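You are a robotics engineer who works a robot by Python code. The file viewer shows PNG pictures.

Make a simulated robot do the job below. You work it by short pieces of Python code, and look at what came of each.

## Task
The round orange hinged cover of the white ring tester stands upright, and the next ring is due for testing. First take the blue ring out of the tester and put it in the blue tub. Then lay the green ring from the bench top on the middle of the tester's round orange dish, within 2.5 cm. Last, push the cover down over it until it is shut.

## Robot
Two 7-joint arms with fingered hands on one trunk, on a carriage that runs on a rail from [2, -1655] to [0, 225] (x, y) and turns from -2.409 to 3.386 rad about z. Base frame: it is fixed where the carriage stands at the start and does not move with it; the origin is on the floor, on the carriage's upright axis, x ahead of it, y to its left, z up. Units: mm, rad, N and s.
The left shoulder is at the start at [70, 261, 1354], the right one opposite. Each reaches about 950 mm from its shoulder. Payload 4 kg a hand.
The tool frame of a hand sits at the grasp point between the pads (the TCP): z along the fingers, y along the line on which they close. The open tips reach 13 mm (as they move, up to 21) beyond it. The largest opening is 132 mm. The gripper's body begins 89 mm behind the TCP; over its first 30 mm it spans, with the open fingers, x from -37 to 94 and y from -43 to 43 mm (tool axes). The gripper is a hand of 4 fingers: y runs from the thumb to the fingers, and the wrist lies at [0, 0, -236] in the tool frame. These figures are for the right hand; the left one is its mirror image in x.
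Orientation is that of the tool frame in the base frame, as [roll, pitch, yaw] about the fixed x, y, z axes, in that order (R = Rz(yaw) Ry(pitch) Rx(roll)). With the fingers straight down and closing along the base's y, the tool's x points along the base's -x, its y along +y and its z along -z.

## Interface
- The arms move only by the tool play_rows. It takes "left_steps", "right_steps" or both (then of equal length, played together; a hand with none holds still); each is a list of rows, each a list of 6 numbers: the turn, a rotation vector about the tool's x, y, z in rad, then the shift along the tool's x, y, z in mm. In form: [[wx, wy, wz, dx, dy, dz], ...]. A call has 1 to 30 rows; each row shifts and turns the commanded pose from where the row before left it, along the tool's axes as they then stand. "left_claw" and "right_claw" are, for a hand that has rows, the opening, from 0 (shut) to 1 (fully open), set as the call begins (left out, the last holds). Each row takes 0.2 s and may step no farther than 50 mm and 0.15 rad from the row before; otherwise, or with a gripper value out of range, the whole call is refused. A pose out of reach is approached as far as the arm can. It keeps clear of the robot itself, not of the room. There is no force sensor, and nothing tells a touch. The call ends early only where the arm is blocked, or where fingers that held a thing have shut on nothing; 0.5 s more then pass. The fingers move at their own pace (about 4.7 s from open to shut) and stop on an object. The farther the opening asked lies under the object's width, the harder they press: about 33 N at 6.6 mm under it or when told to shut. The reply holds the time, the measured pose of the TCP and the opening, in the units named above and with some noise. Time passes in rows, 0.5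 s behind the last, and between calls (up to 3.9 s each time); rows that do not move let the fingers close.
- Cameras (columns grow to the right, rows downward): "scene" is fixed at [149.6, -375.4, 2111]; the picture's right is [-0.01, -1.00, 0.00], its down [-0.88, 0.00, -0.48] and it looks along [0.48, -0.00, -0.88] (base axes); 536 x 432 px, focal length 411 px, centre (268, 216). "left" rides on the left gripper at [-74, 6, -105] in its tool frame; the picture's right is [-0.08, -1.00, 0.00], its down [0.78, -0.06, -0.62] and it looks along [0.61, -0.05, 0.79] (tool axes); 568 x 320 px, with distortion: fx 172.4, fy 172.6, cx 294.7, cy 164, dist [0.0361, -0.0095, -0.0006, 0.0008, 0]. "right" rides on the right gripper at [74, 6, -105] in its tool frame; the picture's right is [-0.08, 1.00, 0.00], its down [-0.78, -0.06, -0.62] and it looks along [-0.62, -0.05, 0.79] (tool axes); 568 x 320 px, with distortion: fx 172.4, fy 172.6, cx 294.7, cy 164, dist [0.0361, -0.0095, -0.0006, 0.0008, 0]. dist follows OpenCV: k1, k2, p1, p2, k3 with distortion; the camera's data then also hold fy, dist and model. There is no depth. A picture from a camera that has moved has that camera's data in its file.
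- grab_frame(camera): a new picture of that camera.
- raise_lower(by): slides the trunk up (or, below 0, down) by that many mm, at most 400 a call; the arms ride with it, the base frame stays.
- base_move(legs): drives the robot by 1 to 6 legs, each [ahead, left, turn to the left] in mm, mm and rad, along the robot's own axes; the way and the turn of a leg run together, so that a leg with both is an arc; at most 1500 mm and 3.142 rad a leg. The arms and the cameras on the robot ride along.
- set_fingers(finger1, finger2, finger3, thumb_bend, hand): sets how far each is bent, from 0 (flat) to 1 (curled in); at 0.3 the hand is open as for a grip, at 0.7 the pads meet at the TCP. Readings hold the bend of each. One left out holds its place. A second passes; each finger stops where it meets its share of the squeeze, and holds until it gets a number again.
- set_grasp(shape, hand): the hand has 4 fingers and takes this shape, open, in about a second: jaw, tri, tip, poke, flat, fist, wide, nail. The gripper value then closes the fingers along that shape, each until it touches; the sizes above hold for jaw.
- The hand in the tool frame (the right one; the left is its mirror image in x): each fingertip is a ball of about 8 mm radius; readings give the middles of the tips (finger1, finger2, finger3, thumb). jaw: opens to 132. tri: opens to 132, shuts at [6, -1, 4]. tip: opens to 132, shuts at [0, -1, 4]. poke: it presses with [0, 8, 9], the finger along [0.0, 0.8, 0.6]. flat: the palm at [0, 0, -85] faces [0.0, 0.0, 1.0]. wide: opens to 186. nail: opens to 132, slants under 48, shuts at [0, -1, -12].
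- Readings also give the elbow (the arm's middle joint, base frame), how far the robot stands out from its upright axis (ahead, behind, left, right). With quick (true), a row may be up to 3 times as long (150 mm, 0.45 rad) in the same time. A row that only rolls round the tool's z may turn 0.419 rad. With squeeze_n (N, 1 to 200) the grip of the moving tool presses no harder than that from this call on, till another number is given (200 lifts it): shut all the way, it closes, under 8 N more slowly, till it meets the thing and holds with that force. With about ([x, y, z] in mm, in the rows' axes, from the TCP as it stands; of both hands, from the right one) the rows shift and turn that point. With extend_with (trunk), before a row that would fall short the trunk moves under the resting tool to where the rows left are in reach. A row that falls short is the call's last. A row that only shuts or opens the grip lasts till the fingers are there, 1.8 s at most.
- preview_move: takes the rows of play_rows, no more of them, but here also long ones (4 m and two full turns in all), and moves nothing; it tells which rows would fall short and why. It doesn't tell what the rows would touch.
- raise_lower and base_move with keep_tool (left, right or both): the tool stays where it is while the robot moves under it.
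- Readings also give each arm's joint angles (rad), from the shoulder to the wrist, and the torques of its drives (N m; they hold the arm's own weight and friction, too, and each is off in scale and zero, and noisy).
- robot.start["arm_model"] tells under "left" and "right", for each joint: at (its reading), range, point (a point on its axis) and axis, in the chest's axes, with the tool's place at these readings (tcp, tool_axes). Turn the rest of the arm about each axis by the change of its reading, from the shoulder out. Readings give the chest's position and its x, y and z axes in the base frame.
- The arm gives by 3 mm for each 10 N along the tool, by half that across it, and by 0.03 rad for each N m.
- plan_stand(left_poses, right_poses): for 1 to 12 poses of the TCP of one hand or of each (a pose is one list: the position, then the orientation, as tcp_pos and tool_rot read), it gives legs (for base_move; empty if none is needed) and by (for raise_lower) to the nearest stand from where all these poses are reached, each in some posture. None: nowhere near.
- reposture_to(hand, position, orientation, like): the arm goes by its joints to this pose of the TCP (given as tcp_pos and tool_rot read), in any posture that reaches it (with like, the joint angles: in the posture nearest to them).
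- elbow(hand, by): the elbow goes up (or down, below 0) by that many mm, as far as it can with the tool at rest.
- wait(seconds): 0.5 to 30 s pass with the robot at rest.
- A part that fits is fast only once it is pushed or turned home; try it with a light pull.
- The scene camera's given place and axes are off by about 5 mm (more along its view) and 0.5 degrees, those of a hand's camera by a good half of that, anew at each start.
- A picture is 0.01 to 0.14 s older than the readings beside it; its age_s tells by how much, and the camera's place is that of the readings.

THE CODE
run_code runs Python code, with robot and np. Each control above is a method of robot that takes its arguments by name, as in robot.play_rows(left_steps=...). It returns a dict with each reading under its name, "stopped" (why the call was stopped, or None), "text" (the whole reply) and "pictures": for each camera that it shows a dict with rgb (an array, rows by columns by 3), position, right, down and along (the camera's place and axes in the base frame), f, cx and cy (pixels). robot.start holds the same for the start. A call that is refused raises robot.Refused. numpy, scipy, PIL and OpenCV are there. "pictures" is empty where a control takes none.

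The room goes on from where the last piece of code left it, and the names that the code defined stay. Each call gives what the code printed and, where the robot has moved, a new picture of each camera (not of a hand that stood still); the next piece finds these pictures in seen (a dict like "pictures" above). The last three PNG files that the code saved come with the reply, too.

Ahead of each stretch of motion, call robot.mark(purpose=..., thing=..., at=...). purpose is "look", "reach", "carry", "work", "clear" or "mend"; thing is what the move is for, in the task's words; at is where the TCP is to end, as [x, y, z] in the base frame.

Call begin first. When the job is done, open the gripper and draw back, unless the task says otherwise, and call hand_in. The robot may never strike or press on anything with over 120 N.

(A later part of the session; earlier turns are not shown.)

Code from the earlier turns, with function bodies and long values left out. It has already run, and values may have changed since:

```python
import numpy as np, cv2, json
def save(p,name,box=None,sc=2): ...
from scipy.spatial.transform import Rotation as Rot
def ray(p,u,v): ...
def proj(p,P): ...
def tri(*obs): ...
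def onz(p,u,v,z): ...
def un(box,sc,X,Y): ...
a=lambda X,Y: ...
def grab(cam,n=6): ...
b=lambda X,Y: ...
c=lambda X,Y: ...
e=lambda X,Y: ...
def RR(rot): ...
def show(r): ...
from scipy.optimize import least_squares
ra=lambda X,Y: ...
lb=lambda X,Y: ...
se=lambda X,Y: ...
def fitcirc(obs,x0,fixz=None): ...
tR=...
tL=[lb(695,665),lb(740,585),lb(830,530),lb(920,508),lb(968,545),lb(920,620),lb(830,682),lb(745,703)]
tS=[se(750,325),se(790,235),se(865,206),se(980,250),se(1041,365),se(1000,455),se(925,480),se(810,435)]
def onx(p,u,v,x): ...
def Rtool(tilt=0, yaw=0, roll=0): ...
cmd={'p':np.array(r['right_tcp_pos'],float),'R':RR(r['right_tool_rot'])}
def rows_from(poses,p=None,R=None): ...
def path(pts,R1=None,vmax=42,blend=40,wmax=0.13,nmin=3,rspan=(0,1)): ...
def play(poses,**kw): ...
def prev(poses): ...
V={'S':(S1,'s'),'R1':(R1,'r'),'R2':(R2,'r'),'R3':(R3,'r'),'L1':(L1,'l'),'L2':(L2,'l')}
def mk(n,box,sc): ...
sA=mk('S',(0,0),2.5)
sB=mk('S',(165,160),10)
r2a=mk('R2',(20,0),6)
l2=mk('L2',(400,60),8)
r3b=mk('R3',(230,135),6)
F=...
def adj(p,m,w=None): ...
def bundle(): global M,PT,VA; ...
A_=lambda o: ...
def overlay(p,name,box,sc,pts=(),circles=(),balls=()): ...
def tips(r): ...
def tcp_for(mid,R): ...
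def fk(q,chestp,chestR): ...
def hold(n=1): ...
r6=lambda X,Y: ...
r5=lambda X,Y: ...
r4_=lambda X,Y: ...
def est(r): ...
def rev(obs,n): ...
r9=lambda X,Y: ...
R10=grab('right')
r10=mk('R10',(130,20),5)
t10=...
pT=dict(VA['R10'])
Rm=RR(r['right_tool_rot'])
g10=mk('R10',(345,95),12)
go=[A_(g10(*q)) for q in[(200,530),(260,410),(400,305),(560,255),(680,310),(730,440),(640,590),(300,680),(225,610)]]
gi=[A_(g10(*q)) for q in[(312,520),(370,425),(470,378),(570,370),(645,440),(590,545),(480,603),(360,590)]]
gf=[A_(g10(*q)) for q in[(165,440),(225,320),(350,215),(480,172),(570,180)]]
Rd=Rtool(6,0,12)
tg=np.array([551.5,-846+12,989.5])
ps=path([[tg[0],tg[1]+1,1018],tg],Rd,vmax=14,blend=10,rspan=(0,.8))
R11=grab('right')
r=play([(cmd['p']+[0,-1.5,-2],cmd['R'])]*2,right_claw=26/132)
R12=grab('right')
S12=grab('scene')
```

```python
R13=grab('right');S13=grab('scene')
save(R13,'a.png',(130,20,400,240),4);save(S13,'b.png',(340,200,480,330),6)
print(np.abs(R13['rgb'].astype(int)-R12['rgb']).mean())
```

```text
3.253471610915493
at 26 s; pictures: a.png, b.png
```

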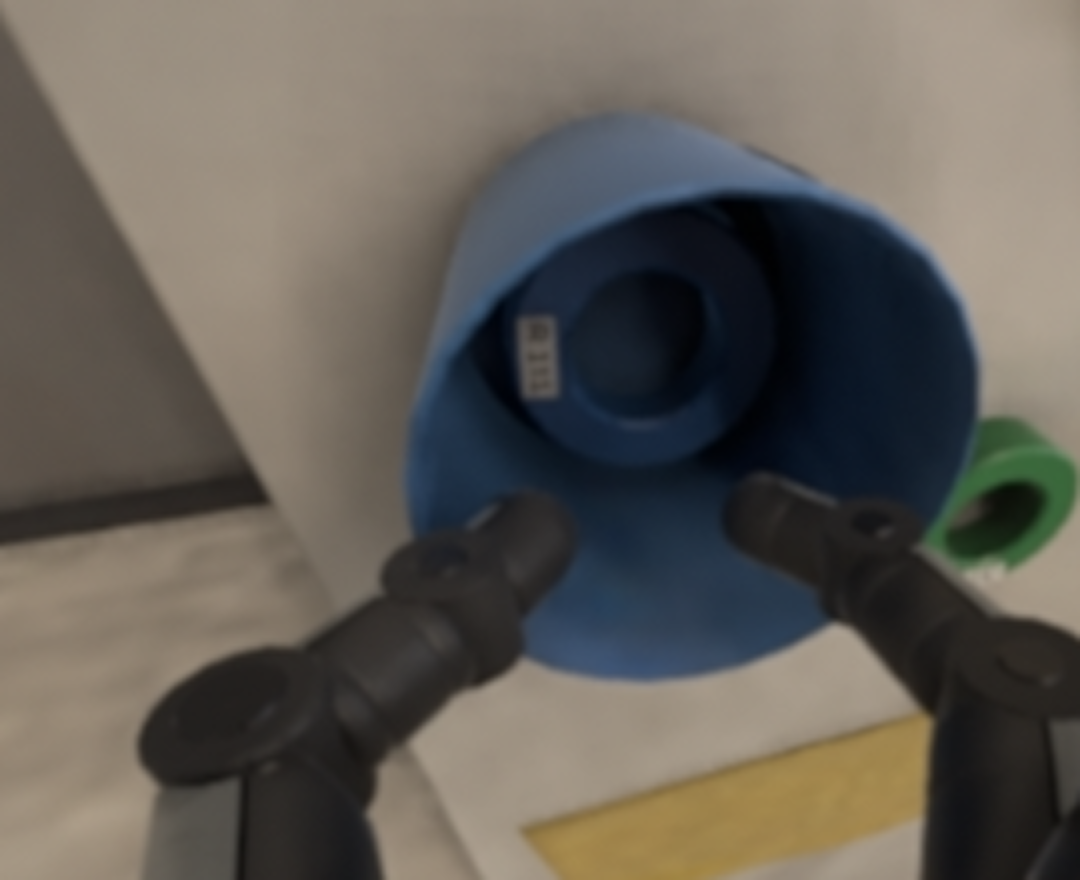

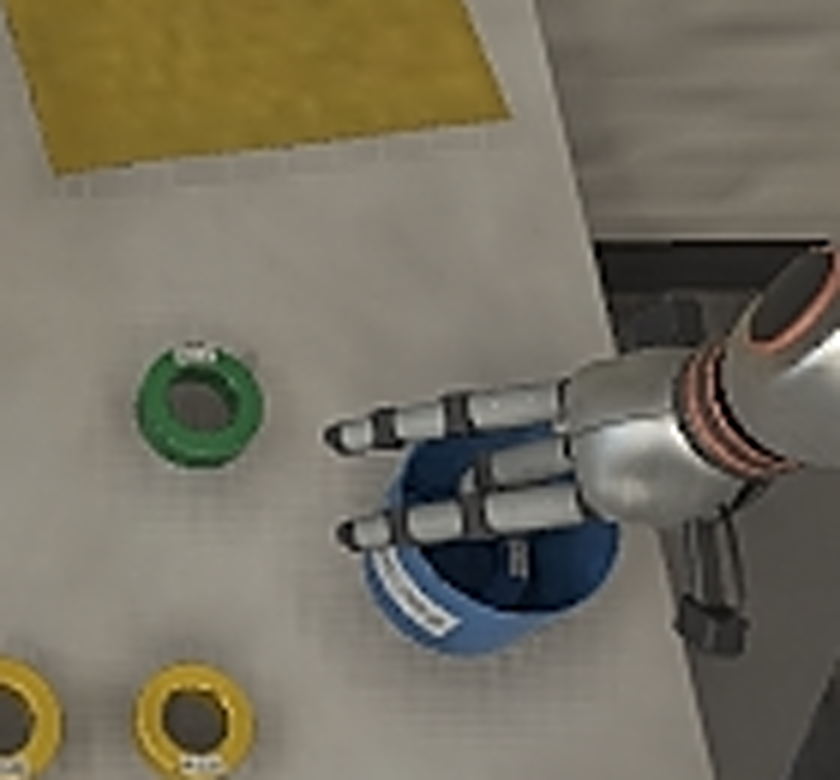

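```python
p13=adj(R13,M['r']);q=lambda X,Y:(p13,)+un((130,20),4,X,Y)
print('tub now',fitcirc([q(408,480),q(450,345),q(580,235),q(750,187),q(900,230),q(978,370),q(930,540),q(760,660),q(630,682)],[540,-820,988.5,51],988.5))
cmd['p']=est(r)
GR=np.array([628.5,-703.5,923])
Rg=Rtool(6,0)
tg=tcp_for(GR+[-1,24.1,28],Rg)
robot.mark(purpose='reach',thing='green ring',at=tg.tolist())
ps=path([cmd['p']+[0,2,42],[tg[0]-8,tg[1]-15,1030],tg],Rg,blend=50,vmax=38,rspan=(.1,.8))
prev(ps)
r=play(ps,right_claw=24/132)
R14=grab('right')
overlay(adj(R14,M['r']),'a.png',(200,60,360,200),7,circles=[(GR,30.7),(GR,17.5),(GR-[0,0,21],30.7)],pts=[PT['glabel']])
```

```text
tub now (array([  542.9,  -825.1, -3194. ,    50.3]), np.float64(0.44))
every row is in reach
right fingertips at the last pose, as now bent (base frame): [[603.0, -578.0, 961.0], [627.0, -657.0, 949.0], [648.0, -578.0, 966.0], [627.0, -701.0, 951.0]]
stopped None
time_s 28.6
right_tcp_pos [626.6, -677.6, 953.2]
right_tool_rot [3.141, 0.1, 3.141]
right_finger_gap 24.0
right_bend [0.02, 0.63, 0.02, 0.63]
right_fingertips [[22.7, 101.6, -11.7], [0.1, 19.3, 5.8], [-22.4, 102.0, -12.4], [-0.3, -20.4, 3.1]]
right_joint angles [-0.494, 1.054, 0.66, 1.405, -2.032, 1.491, 1.566]
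right_joint torques [4.17, 20.69, 11.87, 4.38, 1.11, -0.23, 0.0]
right_elbow [272.8, -711.5, 1196.0]
left_tcp_pos [379.4, -28.0, 1475.2]
robot x, y, heading [2.1, -182.5, 0.453]
chest position [-0.0, -182.7, 1355.7]
rows 10 err [-0.4  0.5 -2.2] [ 0.0006  0.0047 -0.0005]
at 29 s; pictures: scene, right, a.png
```

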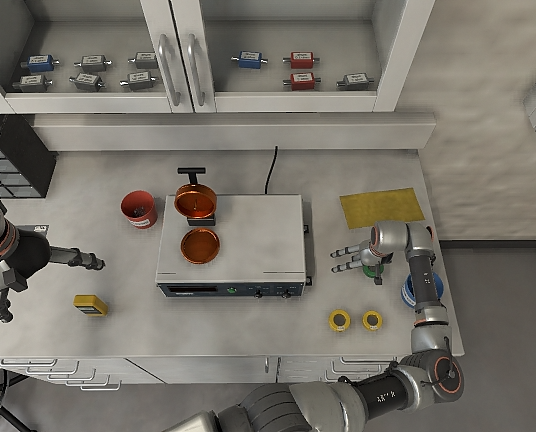

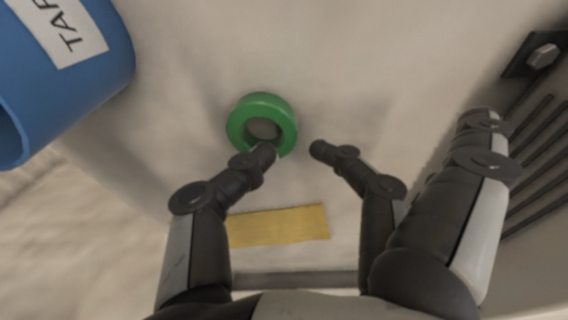

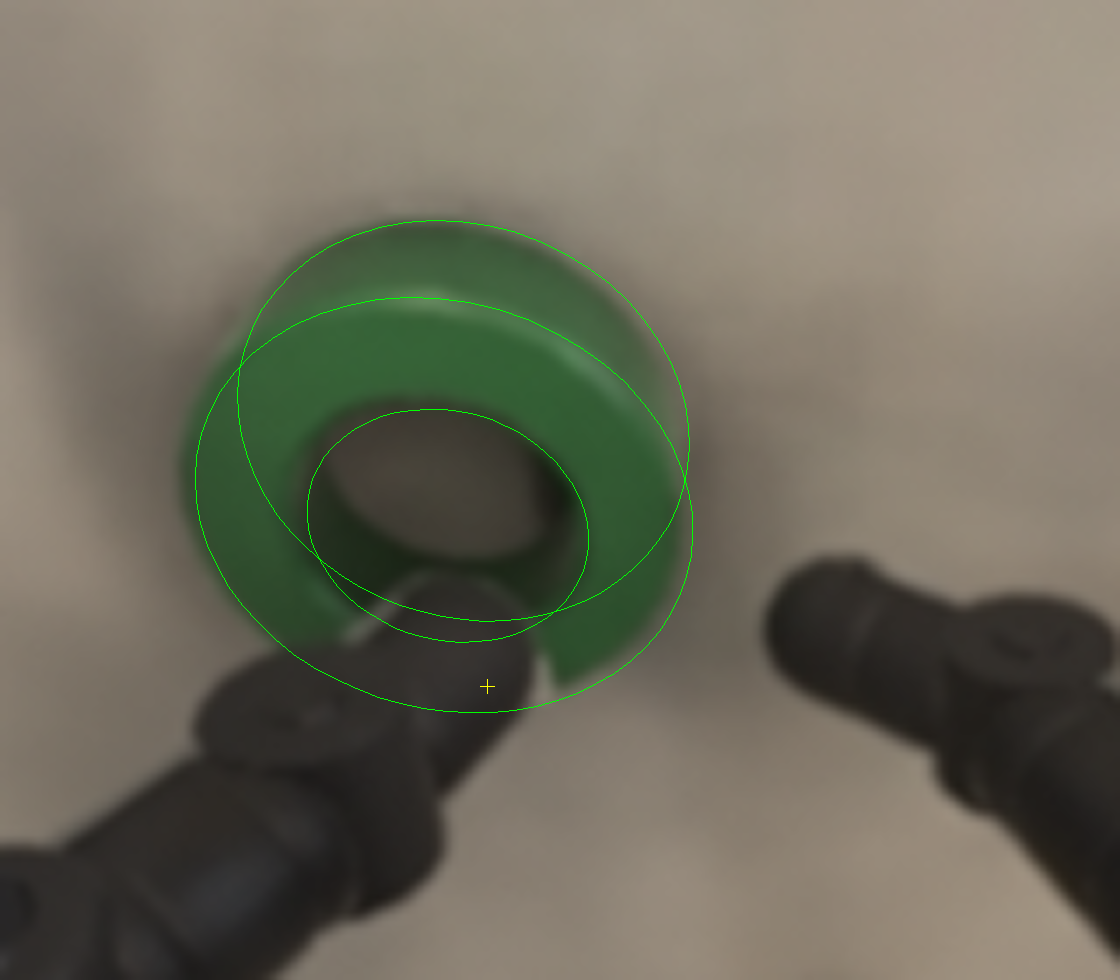

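```python
print(est(r),cmd['p']);cmd['p']=est(r)
GR=np.array([627.3,-705,922.5])
tg=tcp_for(GR+[0,24.1,-6.5],Rg)
robot.mark(purpose='reach',thing='green ring',at=tg.tolist())
r=play(path([tg],vmax=15))
print(tips(r).round(1))
R15=grab('right')
overlay(adj(R15,M['r']),'a.png',(200,80,360,220),6,circles=[(GR,30.7),(GR,17.5)])
if abs(est(r)[2]-tg[2])<2:
    r=play(hold(3),right_claw=0,squeeze_n=18)
R16=grab('right')
overlay(adj(R16,M['r']),'b.png',(200,80,360,220),6,circles=[(GR,30.7),(GR,17.5)])
```

```text
[ 626.53594821 -677.69589056  953.60969952] [ 627.04007476 -678.1         955.37589634]
stopped None
time_s 29.8
right_tcp_pos [626.1, -679.0, 918.9]
right_tool_rot [3.141, 0.1, 3.141]
right_finger_gap 24.0
right_bend [0.02, 0.63, 0.02, 0.63]
right_fingertips [[22.7, 101.6, -11.7], [0.1, 19.3, 5.8], [-22.4, 102.0, -12.4], [-0.3, -20.4, 3.1]]
right_joint angles [-0.456, 1.03, 0.583, 1.349, -2.051, 1.421, 1.538]
right_joint torques [4.14, 21.19, 10.47, 4.52, 1.03, -0.28, 0.11]
right_elbow [270.1, -710.3, 1184.5]
left_tcp_pos [379.5, -28.1, 1475.2]
robot x, y, heading [2.1, -182.5, 0.453]
chest position [0.1, -182.8, 1355.7]
rows 4 err [-0.7  0.6 -1.5] [ 0.0006  0.0047 -0.0005]
[[ 602.4 -577.4  928.3]
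 [ 626.6 -659.7  913.1]
 [ 647.2 -577.   933.5]
 [ 626.7 -699.4  915.8]]
stopped None
time_s 32.1
right_tcp_pos [626.3, -679.2, 918.6]
right_tool_rot [3.139, 0.104, 3.141]
right_finger_gap 11.6
right_bend [0.26, 0.69, 0.26, 0.66]
right_fingertips [[23.4, 78.0, 3.0], [-0.2, 11.3, 3.4], [-23.0, 77.9, 3.2], [0.9, -13.3, 3.1]]
right_joint angles [-0.456, 1.03, 0.583, 1.347, -2.049, 1.421, 1.538]
right_joint torques [4.79, 22.59, 12.17, 4.41, 1.3, -0.11, 0.02]
right_elbow [270.1, -710.3, 1184.5]
left_tcp_pos [380.2, -28.3, 1473.9]
robot x, y, heading [2.1, -182.5, 0.453]
chest position [0.3, -183.1, 1355.7]
rows 3 err [-0.5  0.4 -1.8] [ 0.0026  0.0007 -0.0003]
at 32 s; pictures: scene, right, a.png, b.png
```

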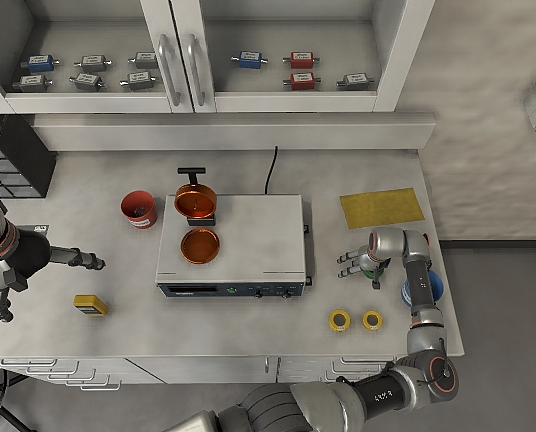

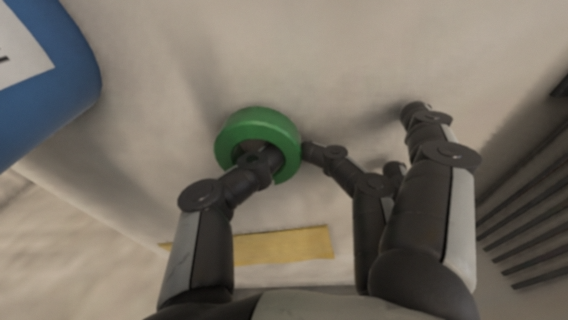

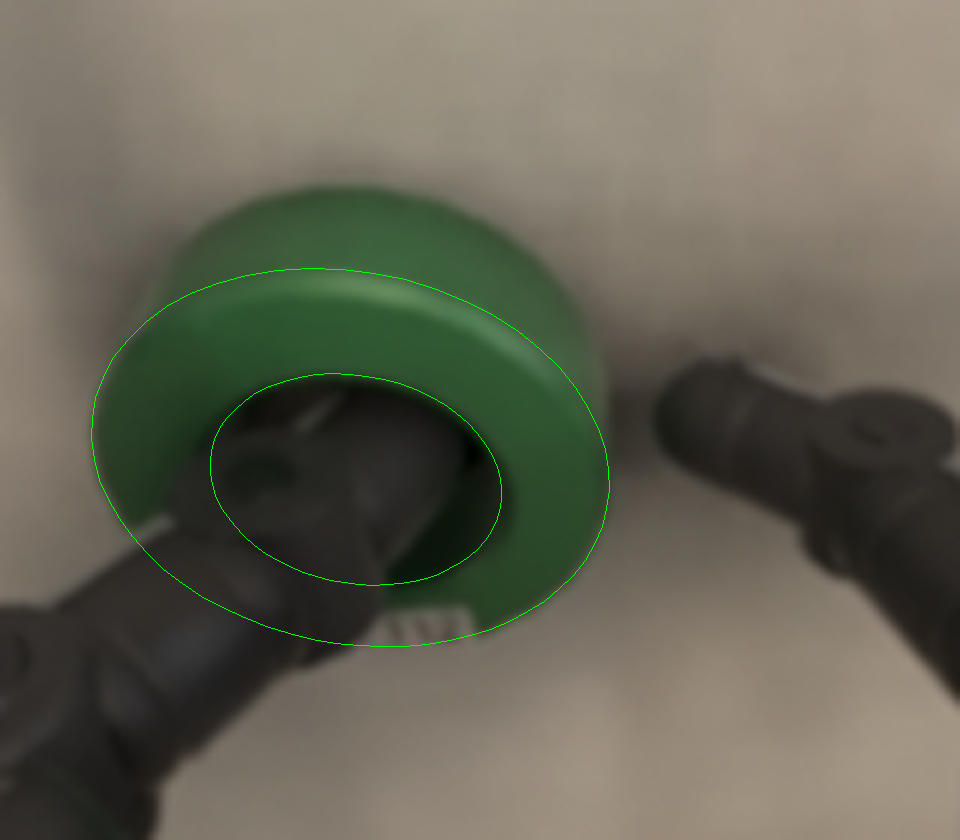

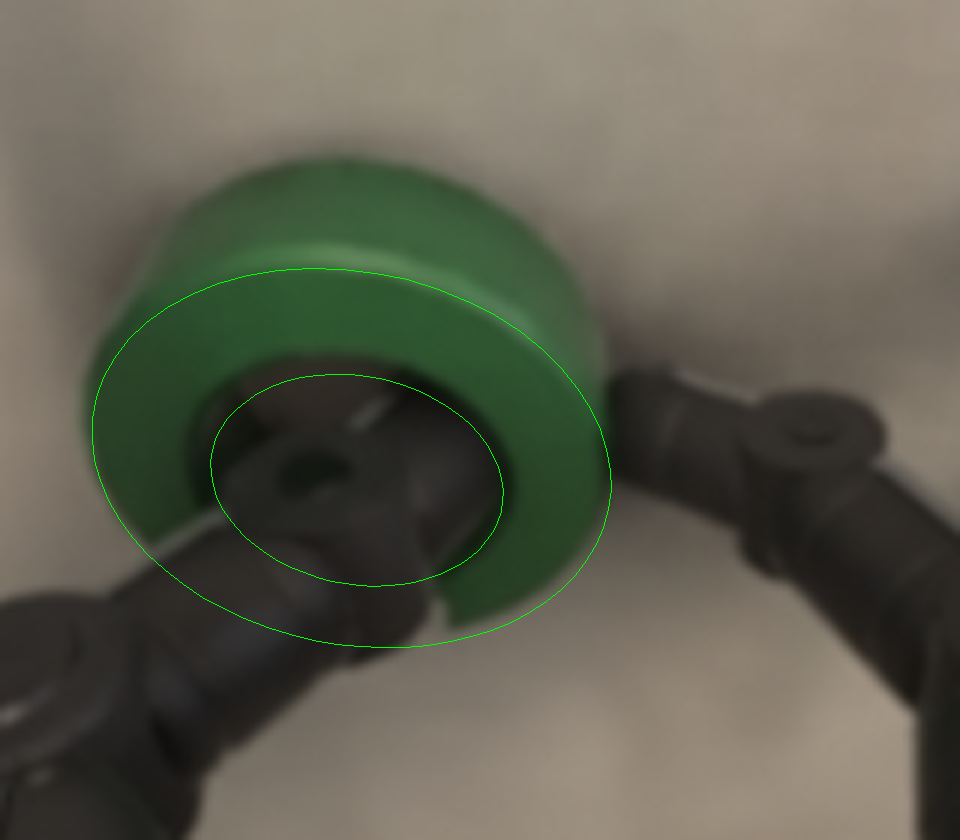

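```python
cmd['p']=est(r);zpick=cmd['p'][2]
p16=adj(R16,M['r']);q=lambda X,Y:(p16,)+un((200,80),6,X,Y)
gc,_=fitcirc([q(82,400),q(130,305),q(310,240),q(480,285),q(590,400),q(600,490),q(540,590),q(450,626),q(140,540)],[623,-705,922.5,30],922.5);print(gc)
RC=cmd['R'].T@(np.array([gc[0],gc[1],922.5])-cmd['p']);print(RC)
DC=np.array([648.5,-184.6])
Rp=Rtool(6,6)
tg=np.array([DC[0],DC[1],1054+25])-Rp@RC
robot.mark(purpose='carry',thing='green ring',at=tg.tolist())
ps=path([cmd['p']+[-2,0,60],[620,-650,1100],[625,-240,1105],tg+[-2,-6,18],tg],Rp,blend=70,vmax=44)
prev(ps)
r=play(ps)
R17=grab('right');S17=grab('scene')
overlay(adj(R17,M['r']),'a.png',(170,40,380,220),6,circles=[(est(r)+Rp@RC,30.7),([DC[0],DC[1],1041],48.3),([DC[0],DC[1],1040],56.5)])
```

```text
[ 624.3 -705.3  922.5   30.6]
[  1.85065912 -25.50388505  -3.7035711 ]
every row is in reach
right fingertips at the last pose, as now bent (base frame): [[618.0, -84.0, 1071.0], [648.0, -148.0, 1073.0], [663.0, -79.0, 1076.0], [650.0, -173.0, 1074.0]]
stopped None
time_s 36.2
right_tcp_pos [647.4, -160.0, 1078.3]
right_tool_rot [-3.141, 0.1, -3.041]
right_finger_gap 11.5
right_bend [0.26, 0.69, 0.26, 0.66]
right_fingertips [[22.9, 78.1, 3.7], [-0.2, 11.3, 3.4], [-23.1, 78.1, 4.0], [0.9, -13.3, 3.1]]
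right_joint angles [-1.091, 2.543, 0.675, 1.56, -1.201, 0.967, 2.623]
right_joint torques [23.27, 2.77, 10.14, -2.97, 0.81, -0.21, 0.08]
right_elbow [527.5, -434.4, 1478.8]
left_tcp_pos [380.2, -28.4, 1473.9]
robot x, y, heading [2.1, -182.5, 0.453]
chest position [0.3, -183.1, 1355.6]
rows 18 err [-0.6 -1.   2.8] [-0.0011  0.0046 -0.0042]
at 36 s; pictures: scene, right, a.png
```

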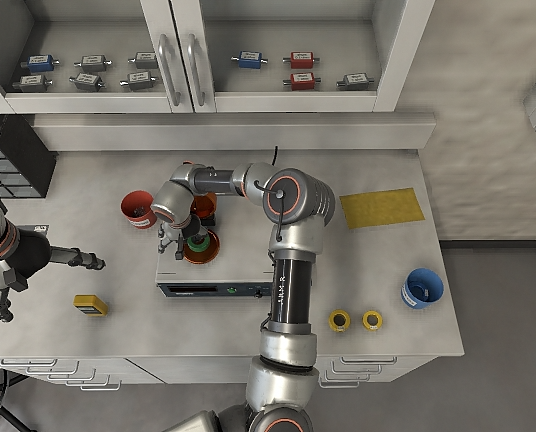

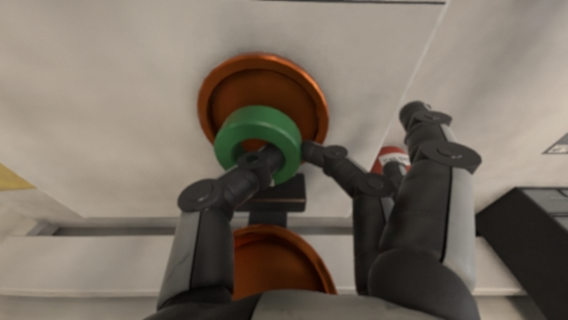

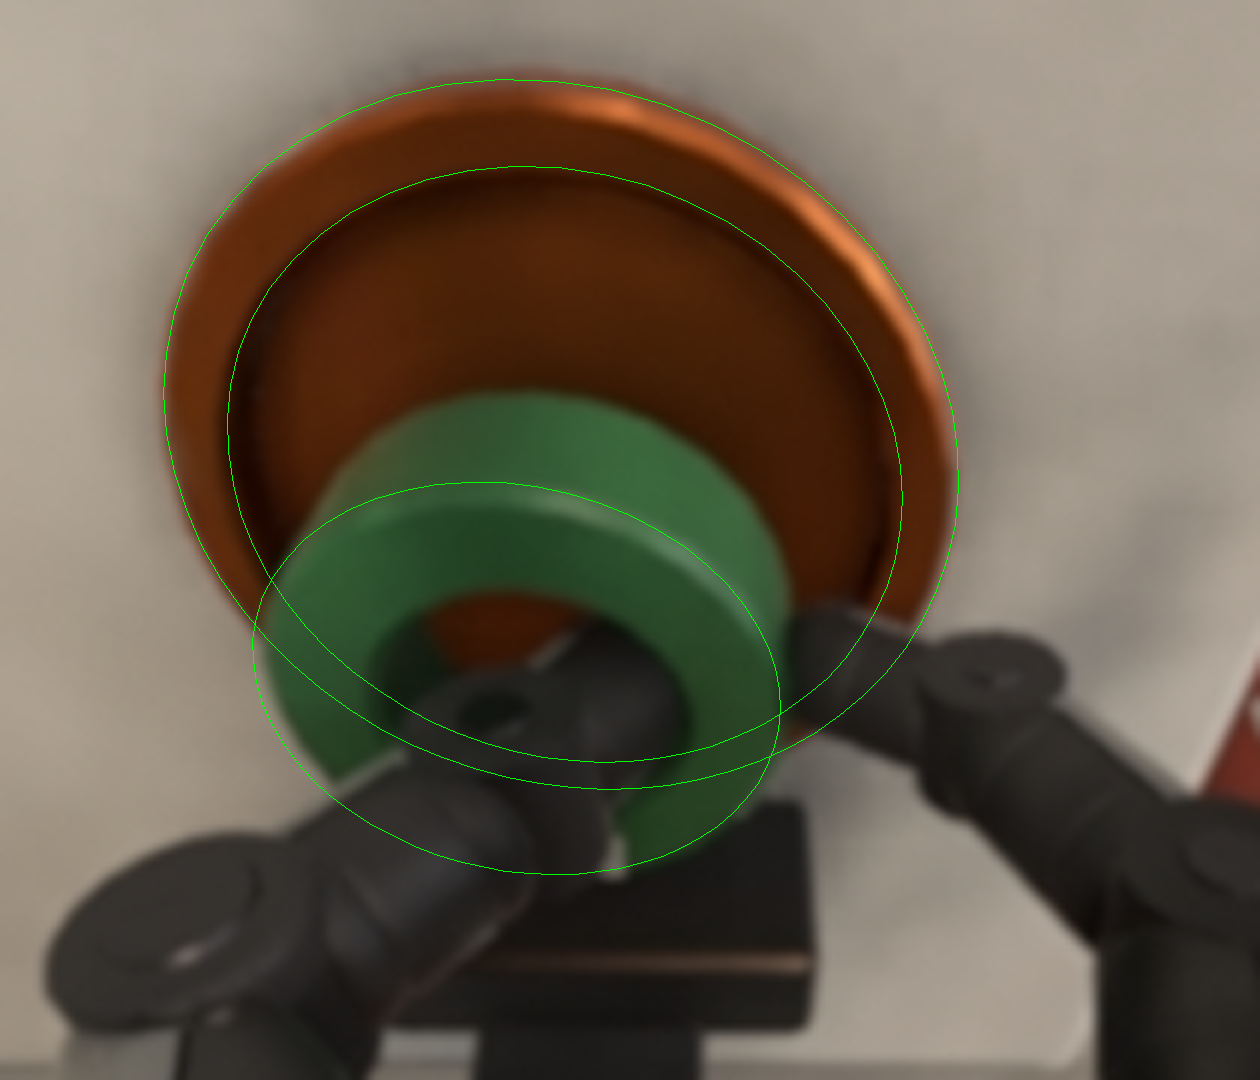

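```python
p17=adj(R17,M['r']);q=lambda X,Y:(p17,)+un((170,40),6,X,Y)
for z in(1060,1062,1064):print(z,fitcirc([q(340,470),q(420,408),q(520,388),q(640,415),q(740,495),q(788,590)],[648,-185,z,30],z),(est(r)+Rp@RC).round(1))
cmd['p']=est(r)
tg=np.array([DC[0],DC[1]-1.2,1053.5])-Rp@RC
robot.mark(purpose='carry',thing='green ring',at=tg.tolist())
ps=path([tg],vmax=11);prev(ps)
r=play(ps);print(est(r),tg)
R18=grab('right')
overlay(adj(R18,M['r']),'a.png',(170,40,380,220),6,circles=[(est(r)+Rp@RC,30.7),([DC[0],DC[1],1041],48.3),([DC[0],DC[1],1034],30.7)])
```

```text
1060 (array([ 649.8, -185.4, 1060.2,   31.7]), np.float64(0.25)) [ 648.1 -186.1 1081.7]
1062 (array([ 648.3, -185. , 1069.4,   31.2]), np.float64(0.25)) [ 648.1 -186.1 1081.7]
1064 (array([ 646.8, -184.6, 1064. ,   30.6]), np.float64(0.24)) [ 648.1 -186.1 1081.7]
every row is in reach
right fingertips at the last pose, as now bent (base frame): [[618.0, -84.0, 1042.0], [648.0, -148.0, 1045.0], [664.0, -79.0, 1047.0], [650.0, -173.0, 1046.0]]
stopped None
time_s 37.6
right_tcp_pos [648.4, -158.2, 1050.0]
right_tool_rot [3.14, 0.106, -3.036]
right_finger_gap 11.5
right_bend [0.26, 0.69, 0.26, 0.66]
right_fingertips [[22.9, 78.1, 3.7], [-0.2, 11.3, 3.4], [-23.1, 78.1, 4.0], [0.9, -13.3, 3.1]]
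right_joint angles [-1.147, 2.555, 0.679, 1.546, -1.241, 0.925, 2.646]
right_joint torques [22.09, 2.42, 9.62, -1.81, 1.03, 0.09, 0.07]
right_elbow [531.1, -425.5, 1464.3]
left_tcp_pos [379.9, -28.0, 1473.9]
robot x, y, heading [2.1, -182.5, 0.453]
chest position [-0.0, -182.8, 1356.0]
rows 5 err [ 0.4  2.  -0. ] [ 0.0017 -0.0011  0.001 ]
[ 648.37481124 -158.18497393 1050.35600181] [ 648.04956441 -160.20297511 1050.010164  ]
at 38 s; pictures: scene, right, a.png
```

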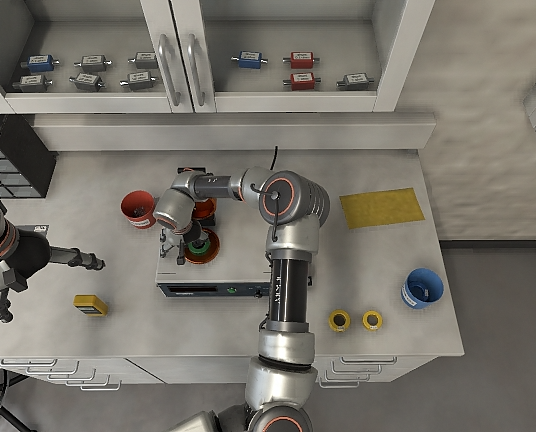

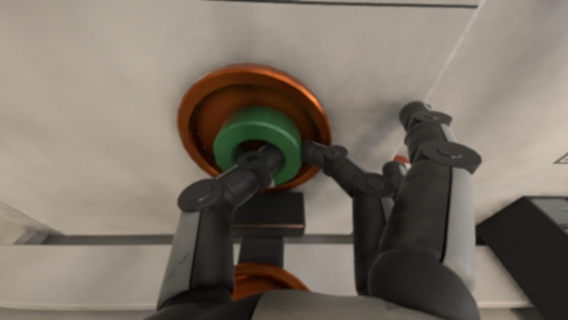

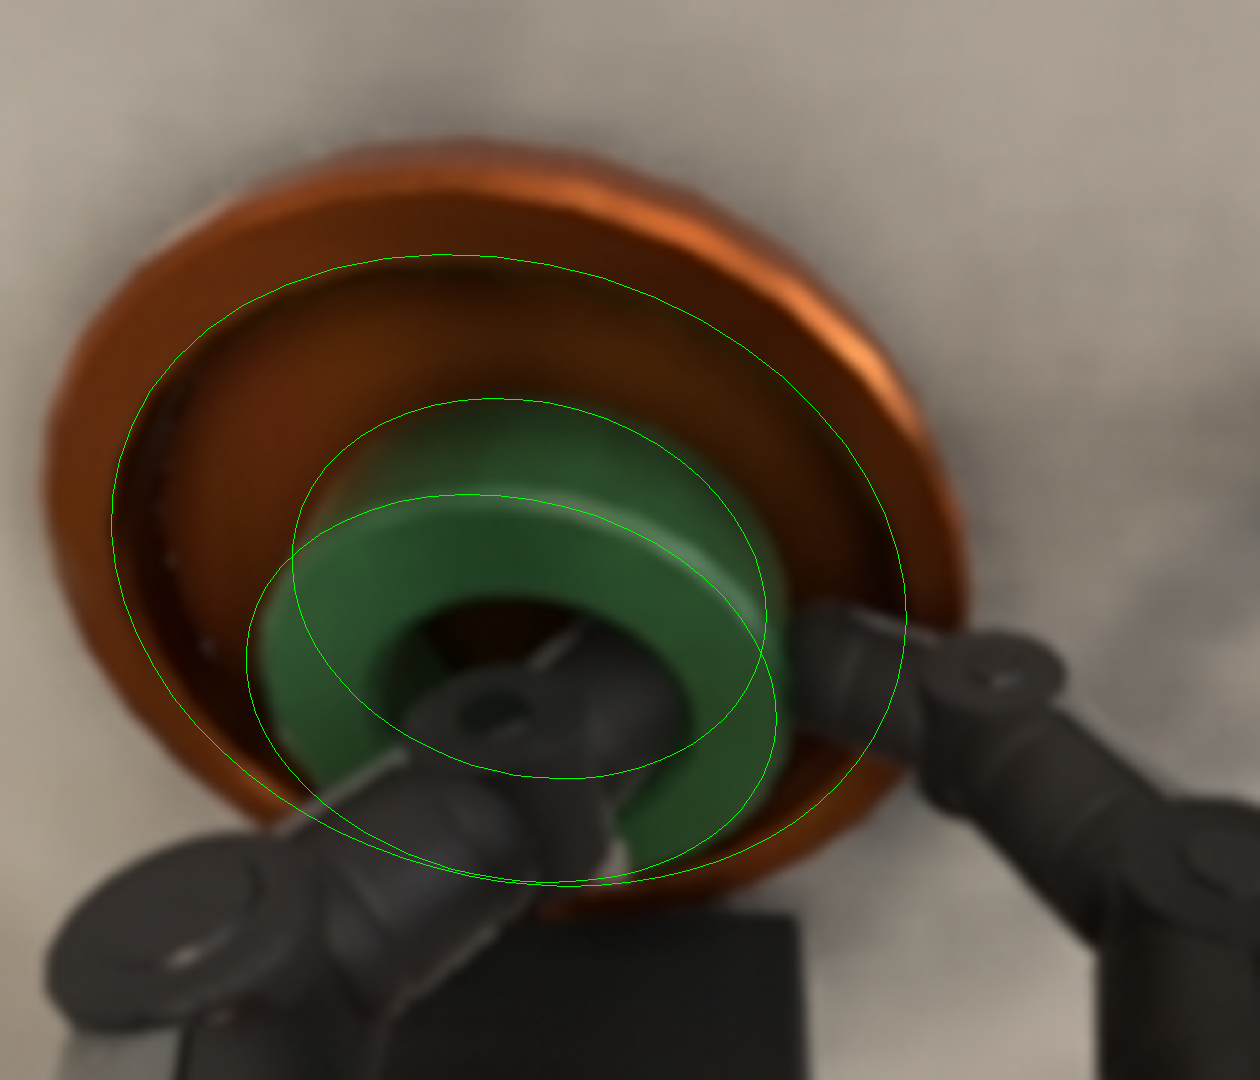

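```python
cmd['p']=est(r)
tg=np.array([632,-172,1135.])
robot.mark(purpose='clear',thing='green ring',at=tg.tolist())
r=play(hold(1),right_claw=19/132)
if r['right_finger_gap']>16:
    ps=path([cmd['p']+[-1,0,35],tg],Rtool(16,5),vmax=28,blend=20,rspan=(.25,1))
    r=play(ps)
R19=grab('right');S19=grab('scene')
overlay(adj(R19,M['r']),'a.png',(190,20,380,320),4,circles=[([DC[0],DC[1],1053.5],30.7),([DC[0],DC[1],1041],48.3)])
```

```text
stopped None
time_s 38.9
right_tcp_pos [647.6, -158.7, 1049.2]
right_tool_rot [3.14, 0.106, -3.036]
right_finger_gap 17.7
right_bend [0.26, 0.68, 0.26, 0.64]
right_fingertips [[22.9, 78.1, 3.7], [0.1, 12.5, 4.3], [-23.1, 78.1, 4.0], [0.6, -18.4, 2.7]]
right_joint angles [-1.148, 2.553, 0.679, 1.546, -1.241, 0.925, 2.644]
right_joint torques [21.29, 2.44, 9.95, -1.56, 1.02, -0.4, 0.02]
right_elbow [535.2, -426.8, 1464.8]
left_tcp_pos [379.9, -28.4, 1473.9]
robot x, y, heading [2.1, -182.5, 0.453]
chest position [-0.0, -183.2, 1355.9]
rows 1 err [-0.8 -0.5 -1.2] [ 0.0017 -0.0011  0.001 ]
stopped None
time_s 40.6
right_tcp_pos [633.2, -174.0, 1135.2]
right_tool_rot [3.139, 0.283, -3.056]
right_finger_gap 18.4
right_bend [0.01, 0.64, 0.01, 0.64]
right_fingertips [[23.3, 101.0, -11.0], [0.2, 16.6, 5.0], [-23.4, 101.2, -11.6], [0.0, -18.7, 3.2]]
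right_joint angles [-0.888, 2.519, 0.632, 1.785, -1.388, 0.937, 2.875]
right_joint torques [19.8, 5.19, 9.6, -3.04, 0.76, -0.09, 0.12]
right_elbow [497.3, -453.8, 1534.6]
left_tcp_pos [379.9, -28.1, 1474.0]
robot x, y, heading [2.1, -182.5, 0.453]
chest position [-0.1, -182.9, 1356.1]
rows 6 err [ 1.2 -2.   0.2] [ 0.0028 -0.0035 -0.001 ]
at 41 s; pictures: scene, right, a.png
```

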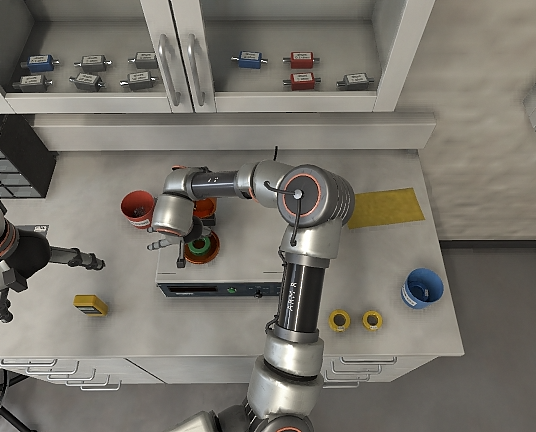

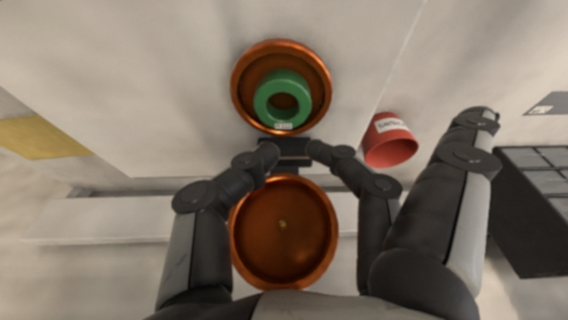

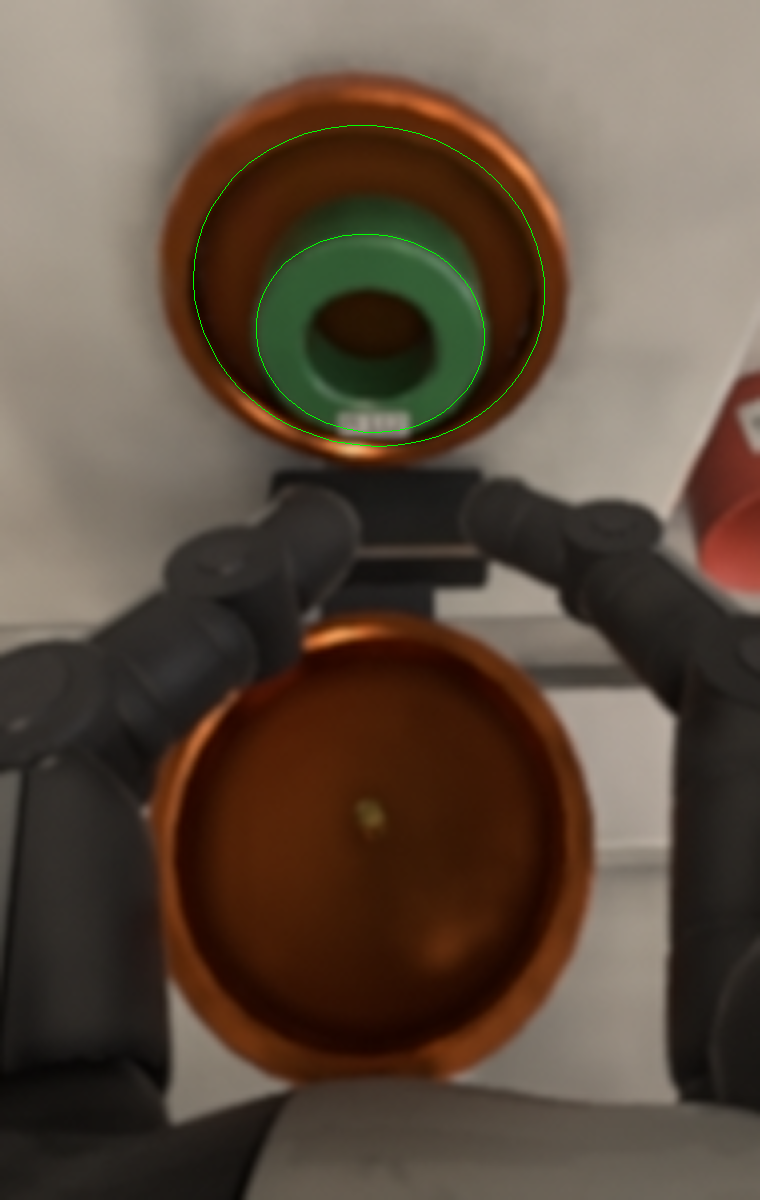

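```python
p19=adj(R19,M['r']);q=lambda X,Y:(p19,)+un((190,20),4,X,Y)
ob=[q(172,860),q(200,740),q(275,665),q(370,640),q(470,672),q(540,750),q(567,860),q(540,965),q(470,1030),q(375,1056),q(280,1035),q(200,960)]
ob+=[A_(r3b(*x)) for x in[(115,680),(150,520),(250,385),(400,332),(560,380),(670,510),(714,680),(680,840),(600,930),(165,835),(240,920)]]
ob+=[A_(sB(*x)) for x in[(118,425),(170,360),(290,335),(420,368),(490,455),(450,535),(330,567),(190,525)]]
def f(x):
    C=x[:3];th=x[3];n=np.array([-np.sin(th),0,-np.cos(th)]);out=[]
    for p,u,v in ob:
        o,d=ray(p,u,v);P=o+d*((C-o)@n)/(d@n);out.append((np.linalg.norm(P-C)-x[4])*(1 if 'dist' in p else .3))
    return np.r_[out,(x[4]-48.3)*.5]
res=least_squares(f,[707,-184,1161,1.74,48]);x=res.x;print(x.round(2),np.degrees(x[3]),res.fun.std())
def R2(th): return np.array([[np.cos(th),np.sin(th)],[-np.sin(th),np.cos(th)]])  # (x,z): opens -x towards +z
for zc in(1041,1043,1046):
    H=np.linalg.solve(np.eye(2)-R2(x[3]),x[[0,2]]-R2(x[3])@[648.5,zc])
    print(zc,'hinge',H.round(1),'handle shut',(H+R2(-x[3])@([761.4,1248.6]-H)).round(1),'pin shut',(H+R2(-x[3])@([699,1163.8]-H)).round(1))
print('block back',onz(*q(486,585),1070.3))
```

```text
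[ 708.26 -184.74 1163.3     1.75   48.48] 100.24753058942636 0.9251698091135131
1041 hinge [ 729.5 1077.2] handle shut [ 555.1 1078.1] pin shut [ 649.7 1031.8]
1043 hinge [ 728.6 1078.2] handle shut [ 555.1 1080.1] pin shut [ 649.7 1033.8]
1046 hinge [ 727.4 1079.7] handle shut [ 555.1 1083.1] pin shut [ 649.7 1036.8]
block back [ 738.4 -146.6 1070.3]
at 41 s; pictures: none, as the robot has not moved
```

```python
H=np.array([728.5,1078.2]);RB=173.6;YH=-183.7
def tip_on(th,tilt,a=12,n=16.5,extra=0):
    t=np.radians(th+0.6);d=np.radians(90-tilt-th)
    rad=np.array([-np.cos(t),np.sin(t)]);back=np.array([np.sin(t),np.cos(t)])
    dd=min(d,np.radians(15))
    u=-a*np.cos(dd)-n*np.sin(dd);w=max(-a*np.sin(dd)+n*np.cos(dd),13.5)
    T=H+(RB+u)*rad+(w+extra)*back
    return np.array([T[0],YH,T[1]])
def pose_on(th,tilt,spin=0,**k):
    R=Rtool(tilt)@Rot.from_euler('z',-spin,degrees=True).as_matrix()
    return tcp_for(tip_on(th,tilt,**k),R),R
def tilt_of(th): return np.interp(th,[0,100],[18,35])
for spin in(0,15,30):
    e=pose_on(100.2,35,spin,extra=7)
    ps=path([[650,-182,1290],[e[0][0]-8,e[0][1],1292],e[0]],e[1],blend=60,vmax=44,rspan=(0,.8))
    arc=[pose_on(t,tilt_of(t),spin) for t in np.linspace(100,0,11)]
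    print(spin,len(ps),e[0].round(1));prev(ps+arc)
print(np.array([p for p,_ in ps]).round())
```

```text
0 10 [ 785.8 -182.4 1250.4]
right hand would fall short: row 16, 17, 18, 19, 21 (row 16: joint 2, 7 at its end (1 is at the shoulder); short by 9.0 mm and 0.0 rad; another posture of the arm reaches the last pose; with extend_with the robot looks for a place from which the rows are in reach)
right fingertips at the last pose, as now bent (base frame): [[545.0, -82.0, 1099.0], [571.0, -166.0, 1091.0], [588.0, -82.0, 1113.0], [571.0, -202.0, 1093.0]]
15 10 [ 785.5 -182.4 1250.2]
every row is in reach
right fingertips at the last pose, as now bent (base frame): [[520.0, -92.0, 1091.0], [567.0, -167.0, 1089.0], [562.0, -80.0, 1105.0], [575.0, -201.0, 1094.0]]
30 10 [ 785.2 -182.6 1250.1]
every row is in reach
right fingertips at the last pose, as now bent (base frame): [[499.0, -107.0, 1084.0], [563.0, -169.0, 1088.0], [537.0, -84.0, 1096.0], [579.0, -200.0, 1096.0]]
[[ 633. -173. 1145.]
 [ 636. -174. 1170.]
 [ 641. -177. 1210.]
 [ 647. -179. 1250.]
 [ 671. -182. 1281.]
 [ 709. -182. 1291.]
 [ 750. -182. 1289.]
 [ 779. -183. 1277.]
 [ 784. -183. 1257.]
 [ 785. -183. 1250.]]
at 41 s; pictures: scene
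```

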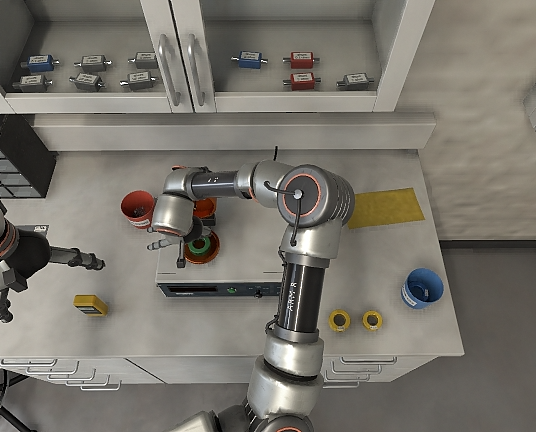

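```python
def spin_of(th): return np.interp(th,[0,60,100],[15,15,6])
cmd['p']=(est(r)+cmd['p'])/2
e=pose_on(100.2,35,6,extra=7)
ps=path([[650,-182,1288],[e[0][0]-4,e[0][1],1290],e[0]],e[1],blend=60,vmax=44,rspan=(0,.8))
arc=[pose_on(t,tilt_of(t),spin_of(t)) for t in np.linspace(100,0,11)]
t_=robot.preview_move(right_steps=rows_from(ps+arc))['text'];print(t_)
if t_.startswith('every'):
    robot.mark(purpose='reach',thing='cover',at=e[0].tolist())
    r=play(ps,right_claw=0)
    R20=grab('right');S20=grab('scene')
    overlay(adj(R20,M['r']),'a.png',(130,0,450,240),4,pts=[PT['hL'],PT['hR']],balls=[(t,8) for t in tips(r)])
```

```text
every row is in reach
right fingertips at the last pose, as now bent (base frame): [[520.0, -91.0, 1091.0], [567.0, -166.0, 1090.0], [562.0, -79.0, 1105.0], [575.0, -201.0, 1094.0]]
stopped None
time_s 43.2
right_tcp_pos [784.6, -181.3, 1251.5]
right_tool_rot [-3.071, 0.608, -3.015]
right_finger_gap 0.1
right_bend [0.11, 0.71, 0.09, 0.7]
right_fingertips [[23.2, 92.6, -4.8], [-0.3, 4.3, 5.2], [-23.5, 93.8, -4.9], [0.4, -9.4, 3.3]]
right_joint angles [-0.86, 2.508, 0.747, 1.464, -1.548, 1.038, 2.667]
right_joint torques [21.61, 4.87, 9.92, -4.27, 0.37, -0.34, 0.0]
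right_elbow [495.0, -461.4, 1540.5]
left_tcp_pos [380.2, -28.0, 1473.8]
robot x, y, heading [2.1, -182.5, 0.453]
chest position [0.3, -183.0, 1354.6]
rows 10 err [-1.1  1.1  1.1] [ 0.0021 -0.0007  0.0004]
at 43 s; pictures: scene, right, a.png
```

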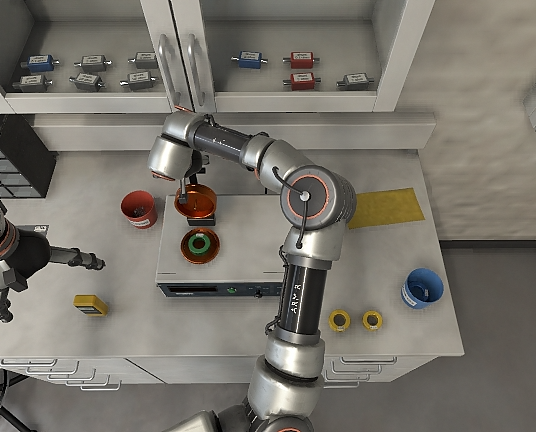

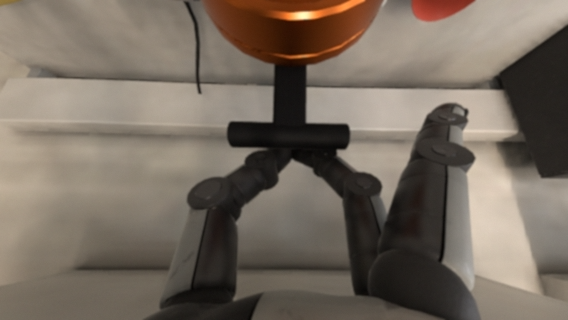

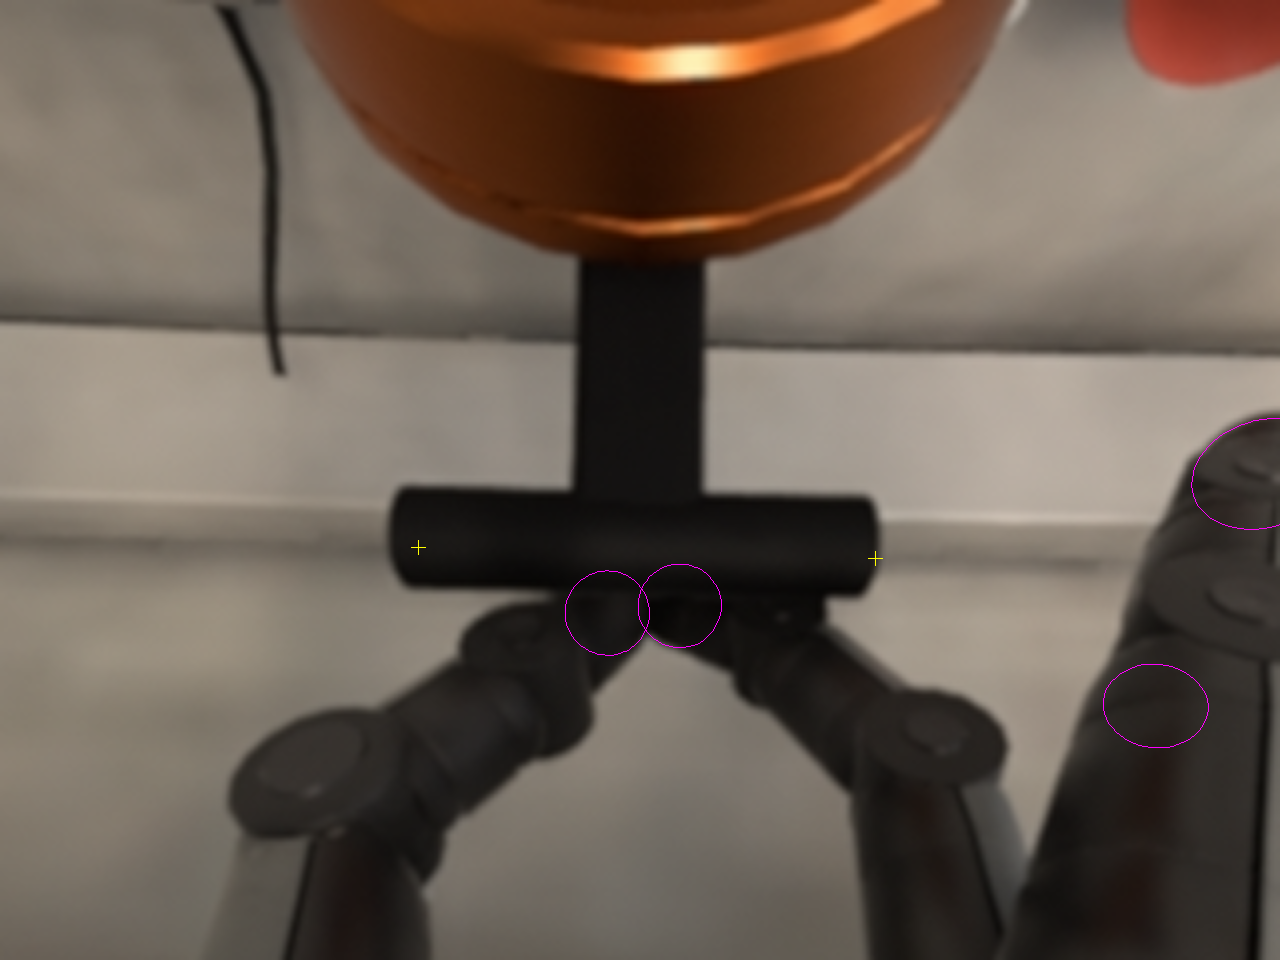

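```python
RB=172.2
ths=[100,96,90,83,75,67,59,51,43,35,28,22,18,16]
arc=[pose_on(t,tilt_of(t),spin_of(t)) for t in ths]
t_=robot.preview_move(right_steps=rows_from(arc))['text'];print(t_)
if t_.startswith('every'):
    robot.mark(purpose='work',thing='cover',at=arc[-1][0].tolist())
    r=play(arc)
    R21=grab('right');S21=grab('scene')
    def barpts(th):
        t=np.radians(th+.6);return [[H[0]-RB*np.cos(t),y,H[1]+RB*np.sin(t)] for y in(-149,-219)]
    overlay(adj(R21,M['r']),'a.png',(130,40,450,320),4,pts=barpts(16)+barpts(0),balls=[(t,8) for t in tips(r)])
    overlay(adj(S21,M['s']),'b.png',(140,170,260,310),7,pts=barpts(16)+barpts(0))
```

```text
every row is in reach
right fingertips at the last pose, as now bent (base frame): [[536.0, -99.0, 1126.0], [581.0, -177.0, 1133.0], [577.0, -85.0, 1142.0], [584.0, -191.0, 1136.0]]
stopped None
time_s 46.4
right_tcp_pos [579.7, -181.2, 1138.1]
right_tool_rot [-3.04, 0.353, -2.862]
right_finger_gap 0.1
right_bend [0.11, 0.71, 0.09, 0.69]
right_fingertips [[23.2, 92.6, -4.8], [-0.3, 4.3, 5.2], [-23.5, 93.8, -4.9], [0.5, -9.9, 2.8]]
right_joint angles [-0.876, 2.494, 0.737, 2.0, -1.597, 1.056, 2.988]
right_joint torques [17.4, 3.69, 9.09, -2.17, 0.6, 0.01, 0.0]
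right_elbow [496.5, -462.5, 1536.0]
left_tcp_pos [380.1, -28.0, 1473.9]
robot x, y, heading [2.1, -182.5, 0.453]
chest position [0.3, -182.1, 1355.5]
rows 14 err [-1.   1.2 -1.7] [-0.0024 -0.0051 -0.0008]
at 46 s; pictures: scene, right, a.png, b.png
```

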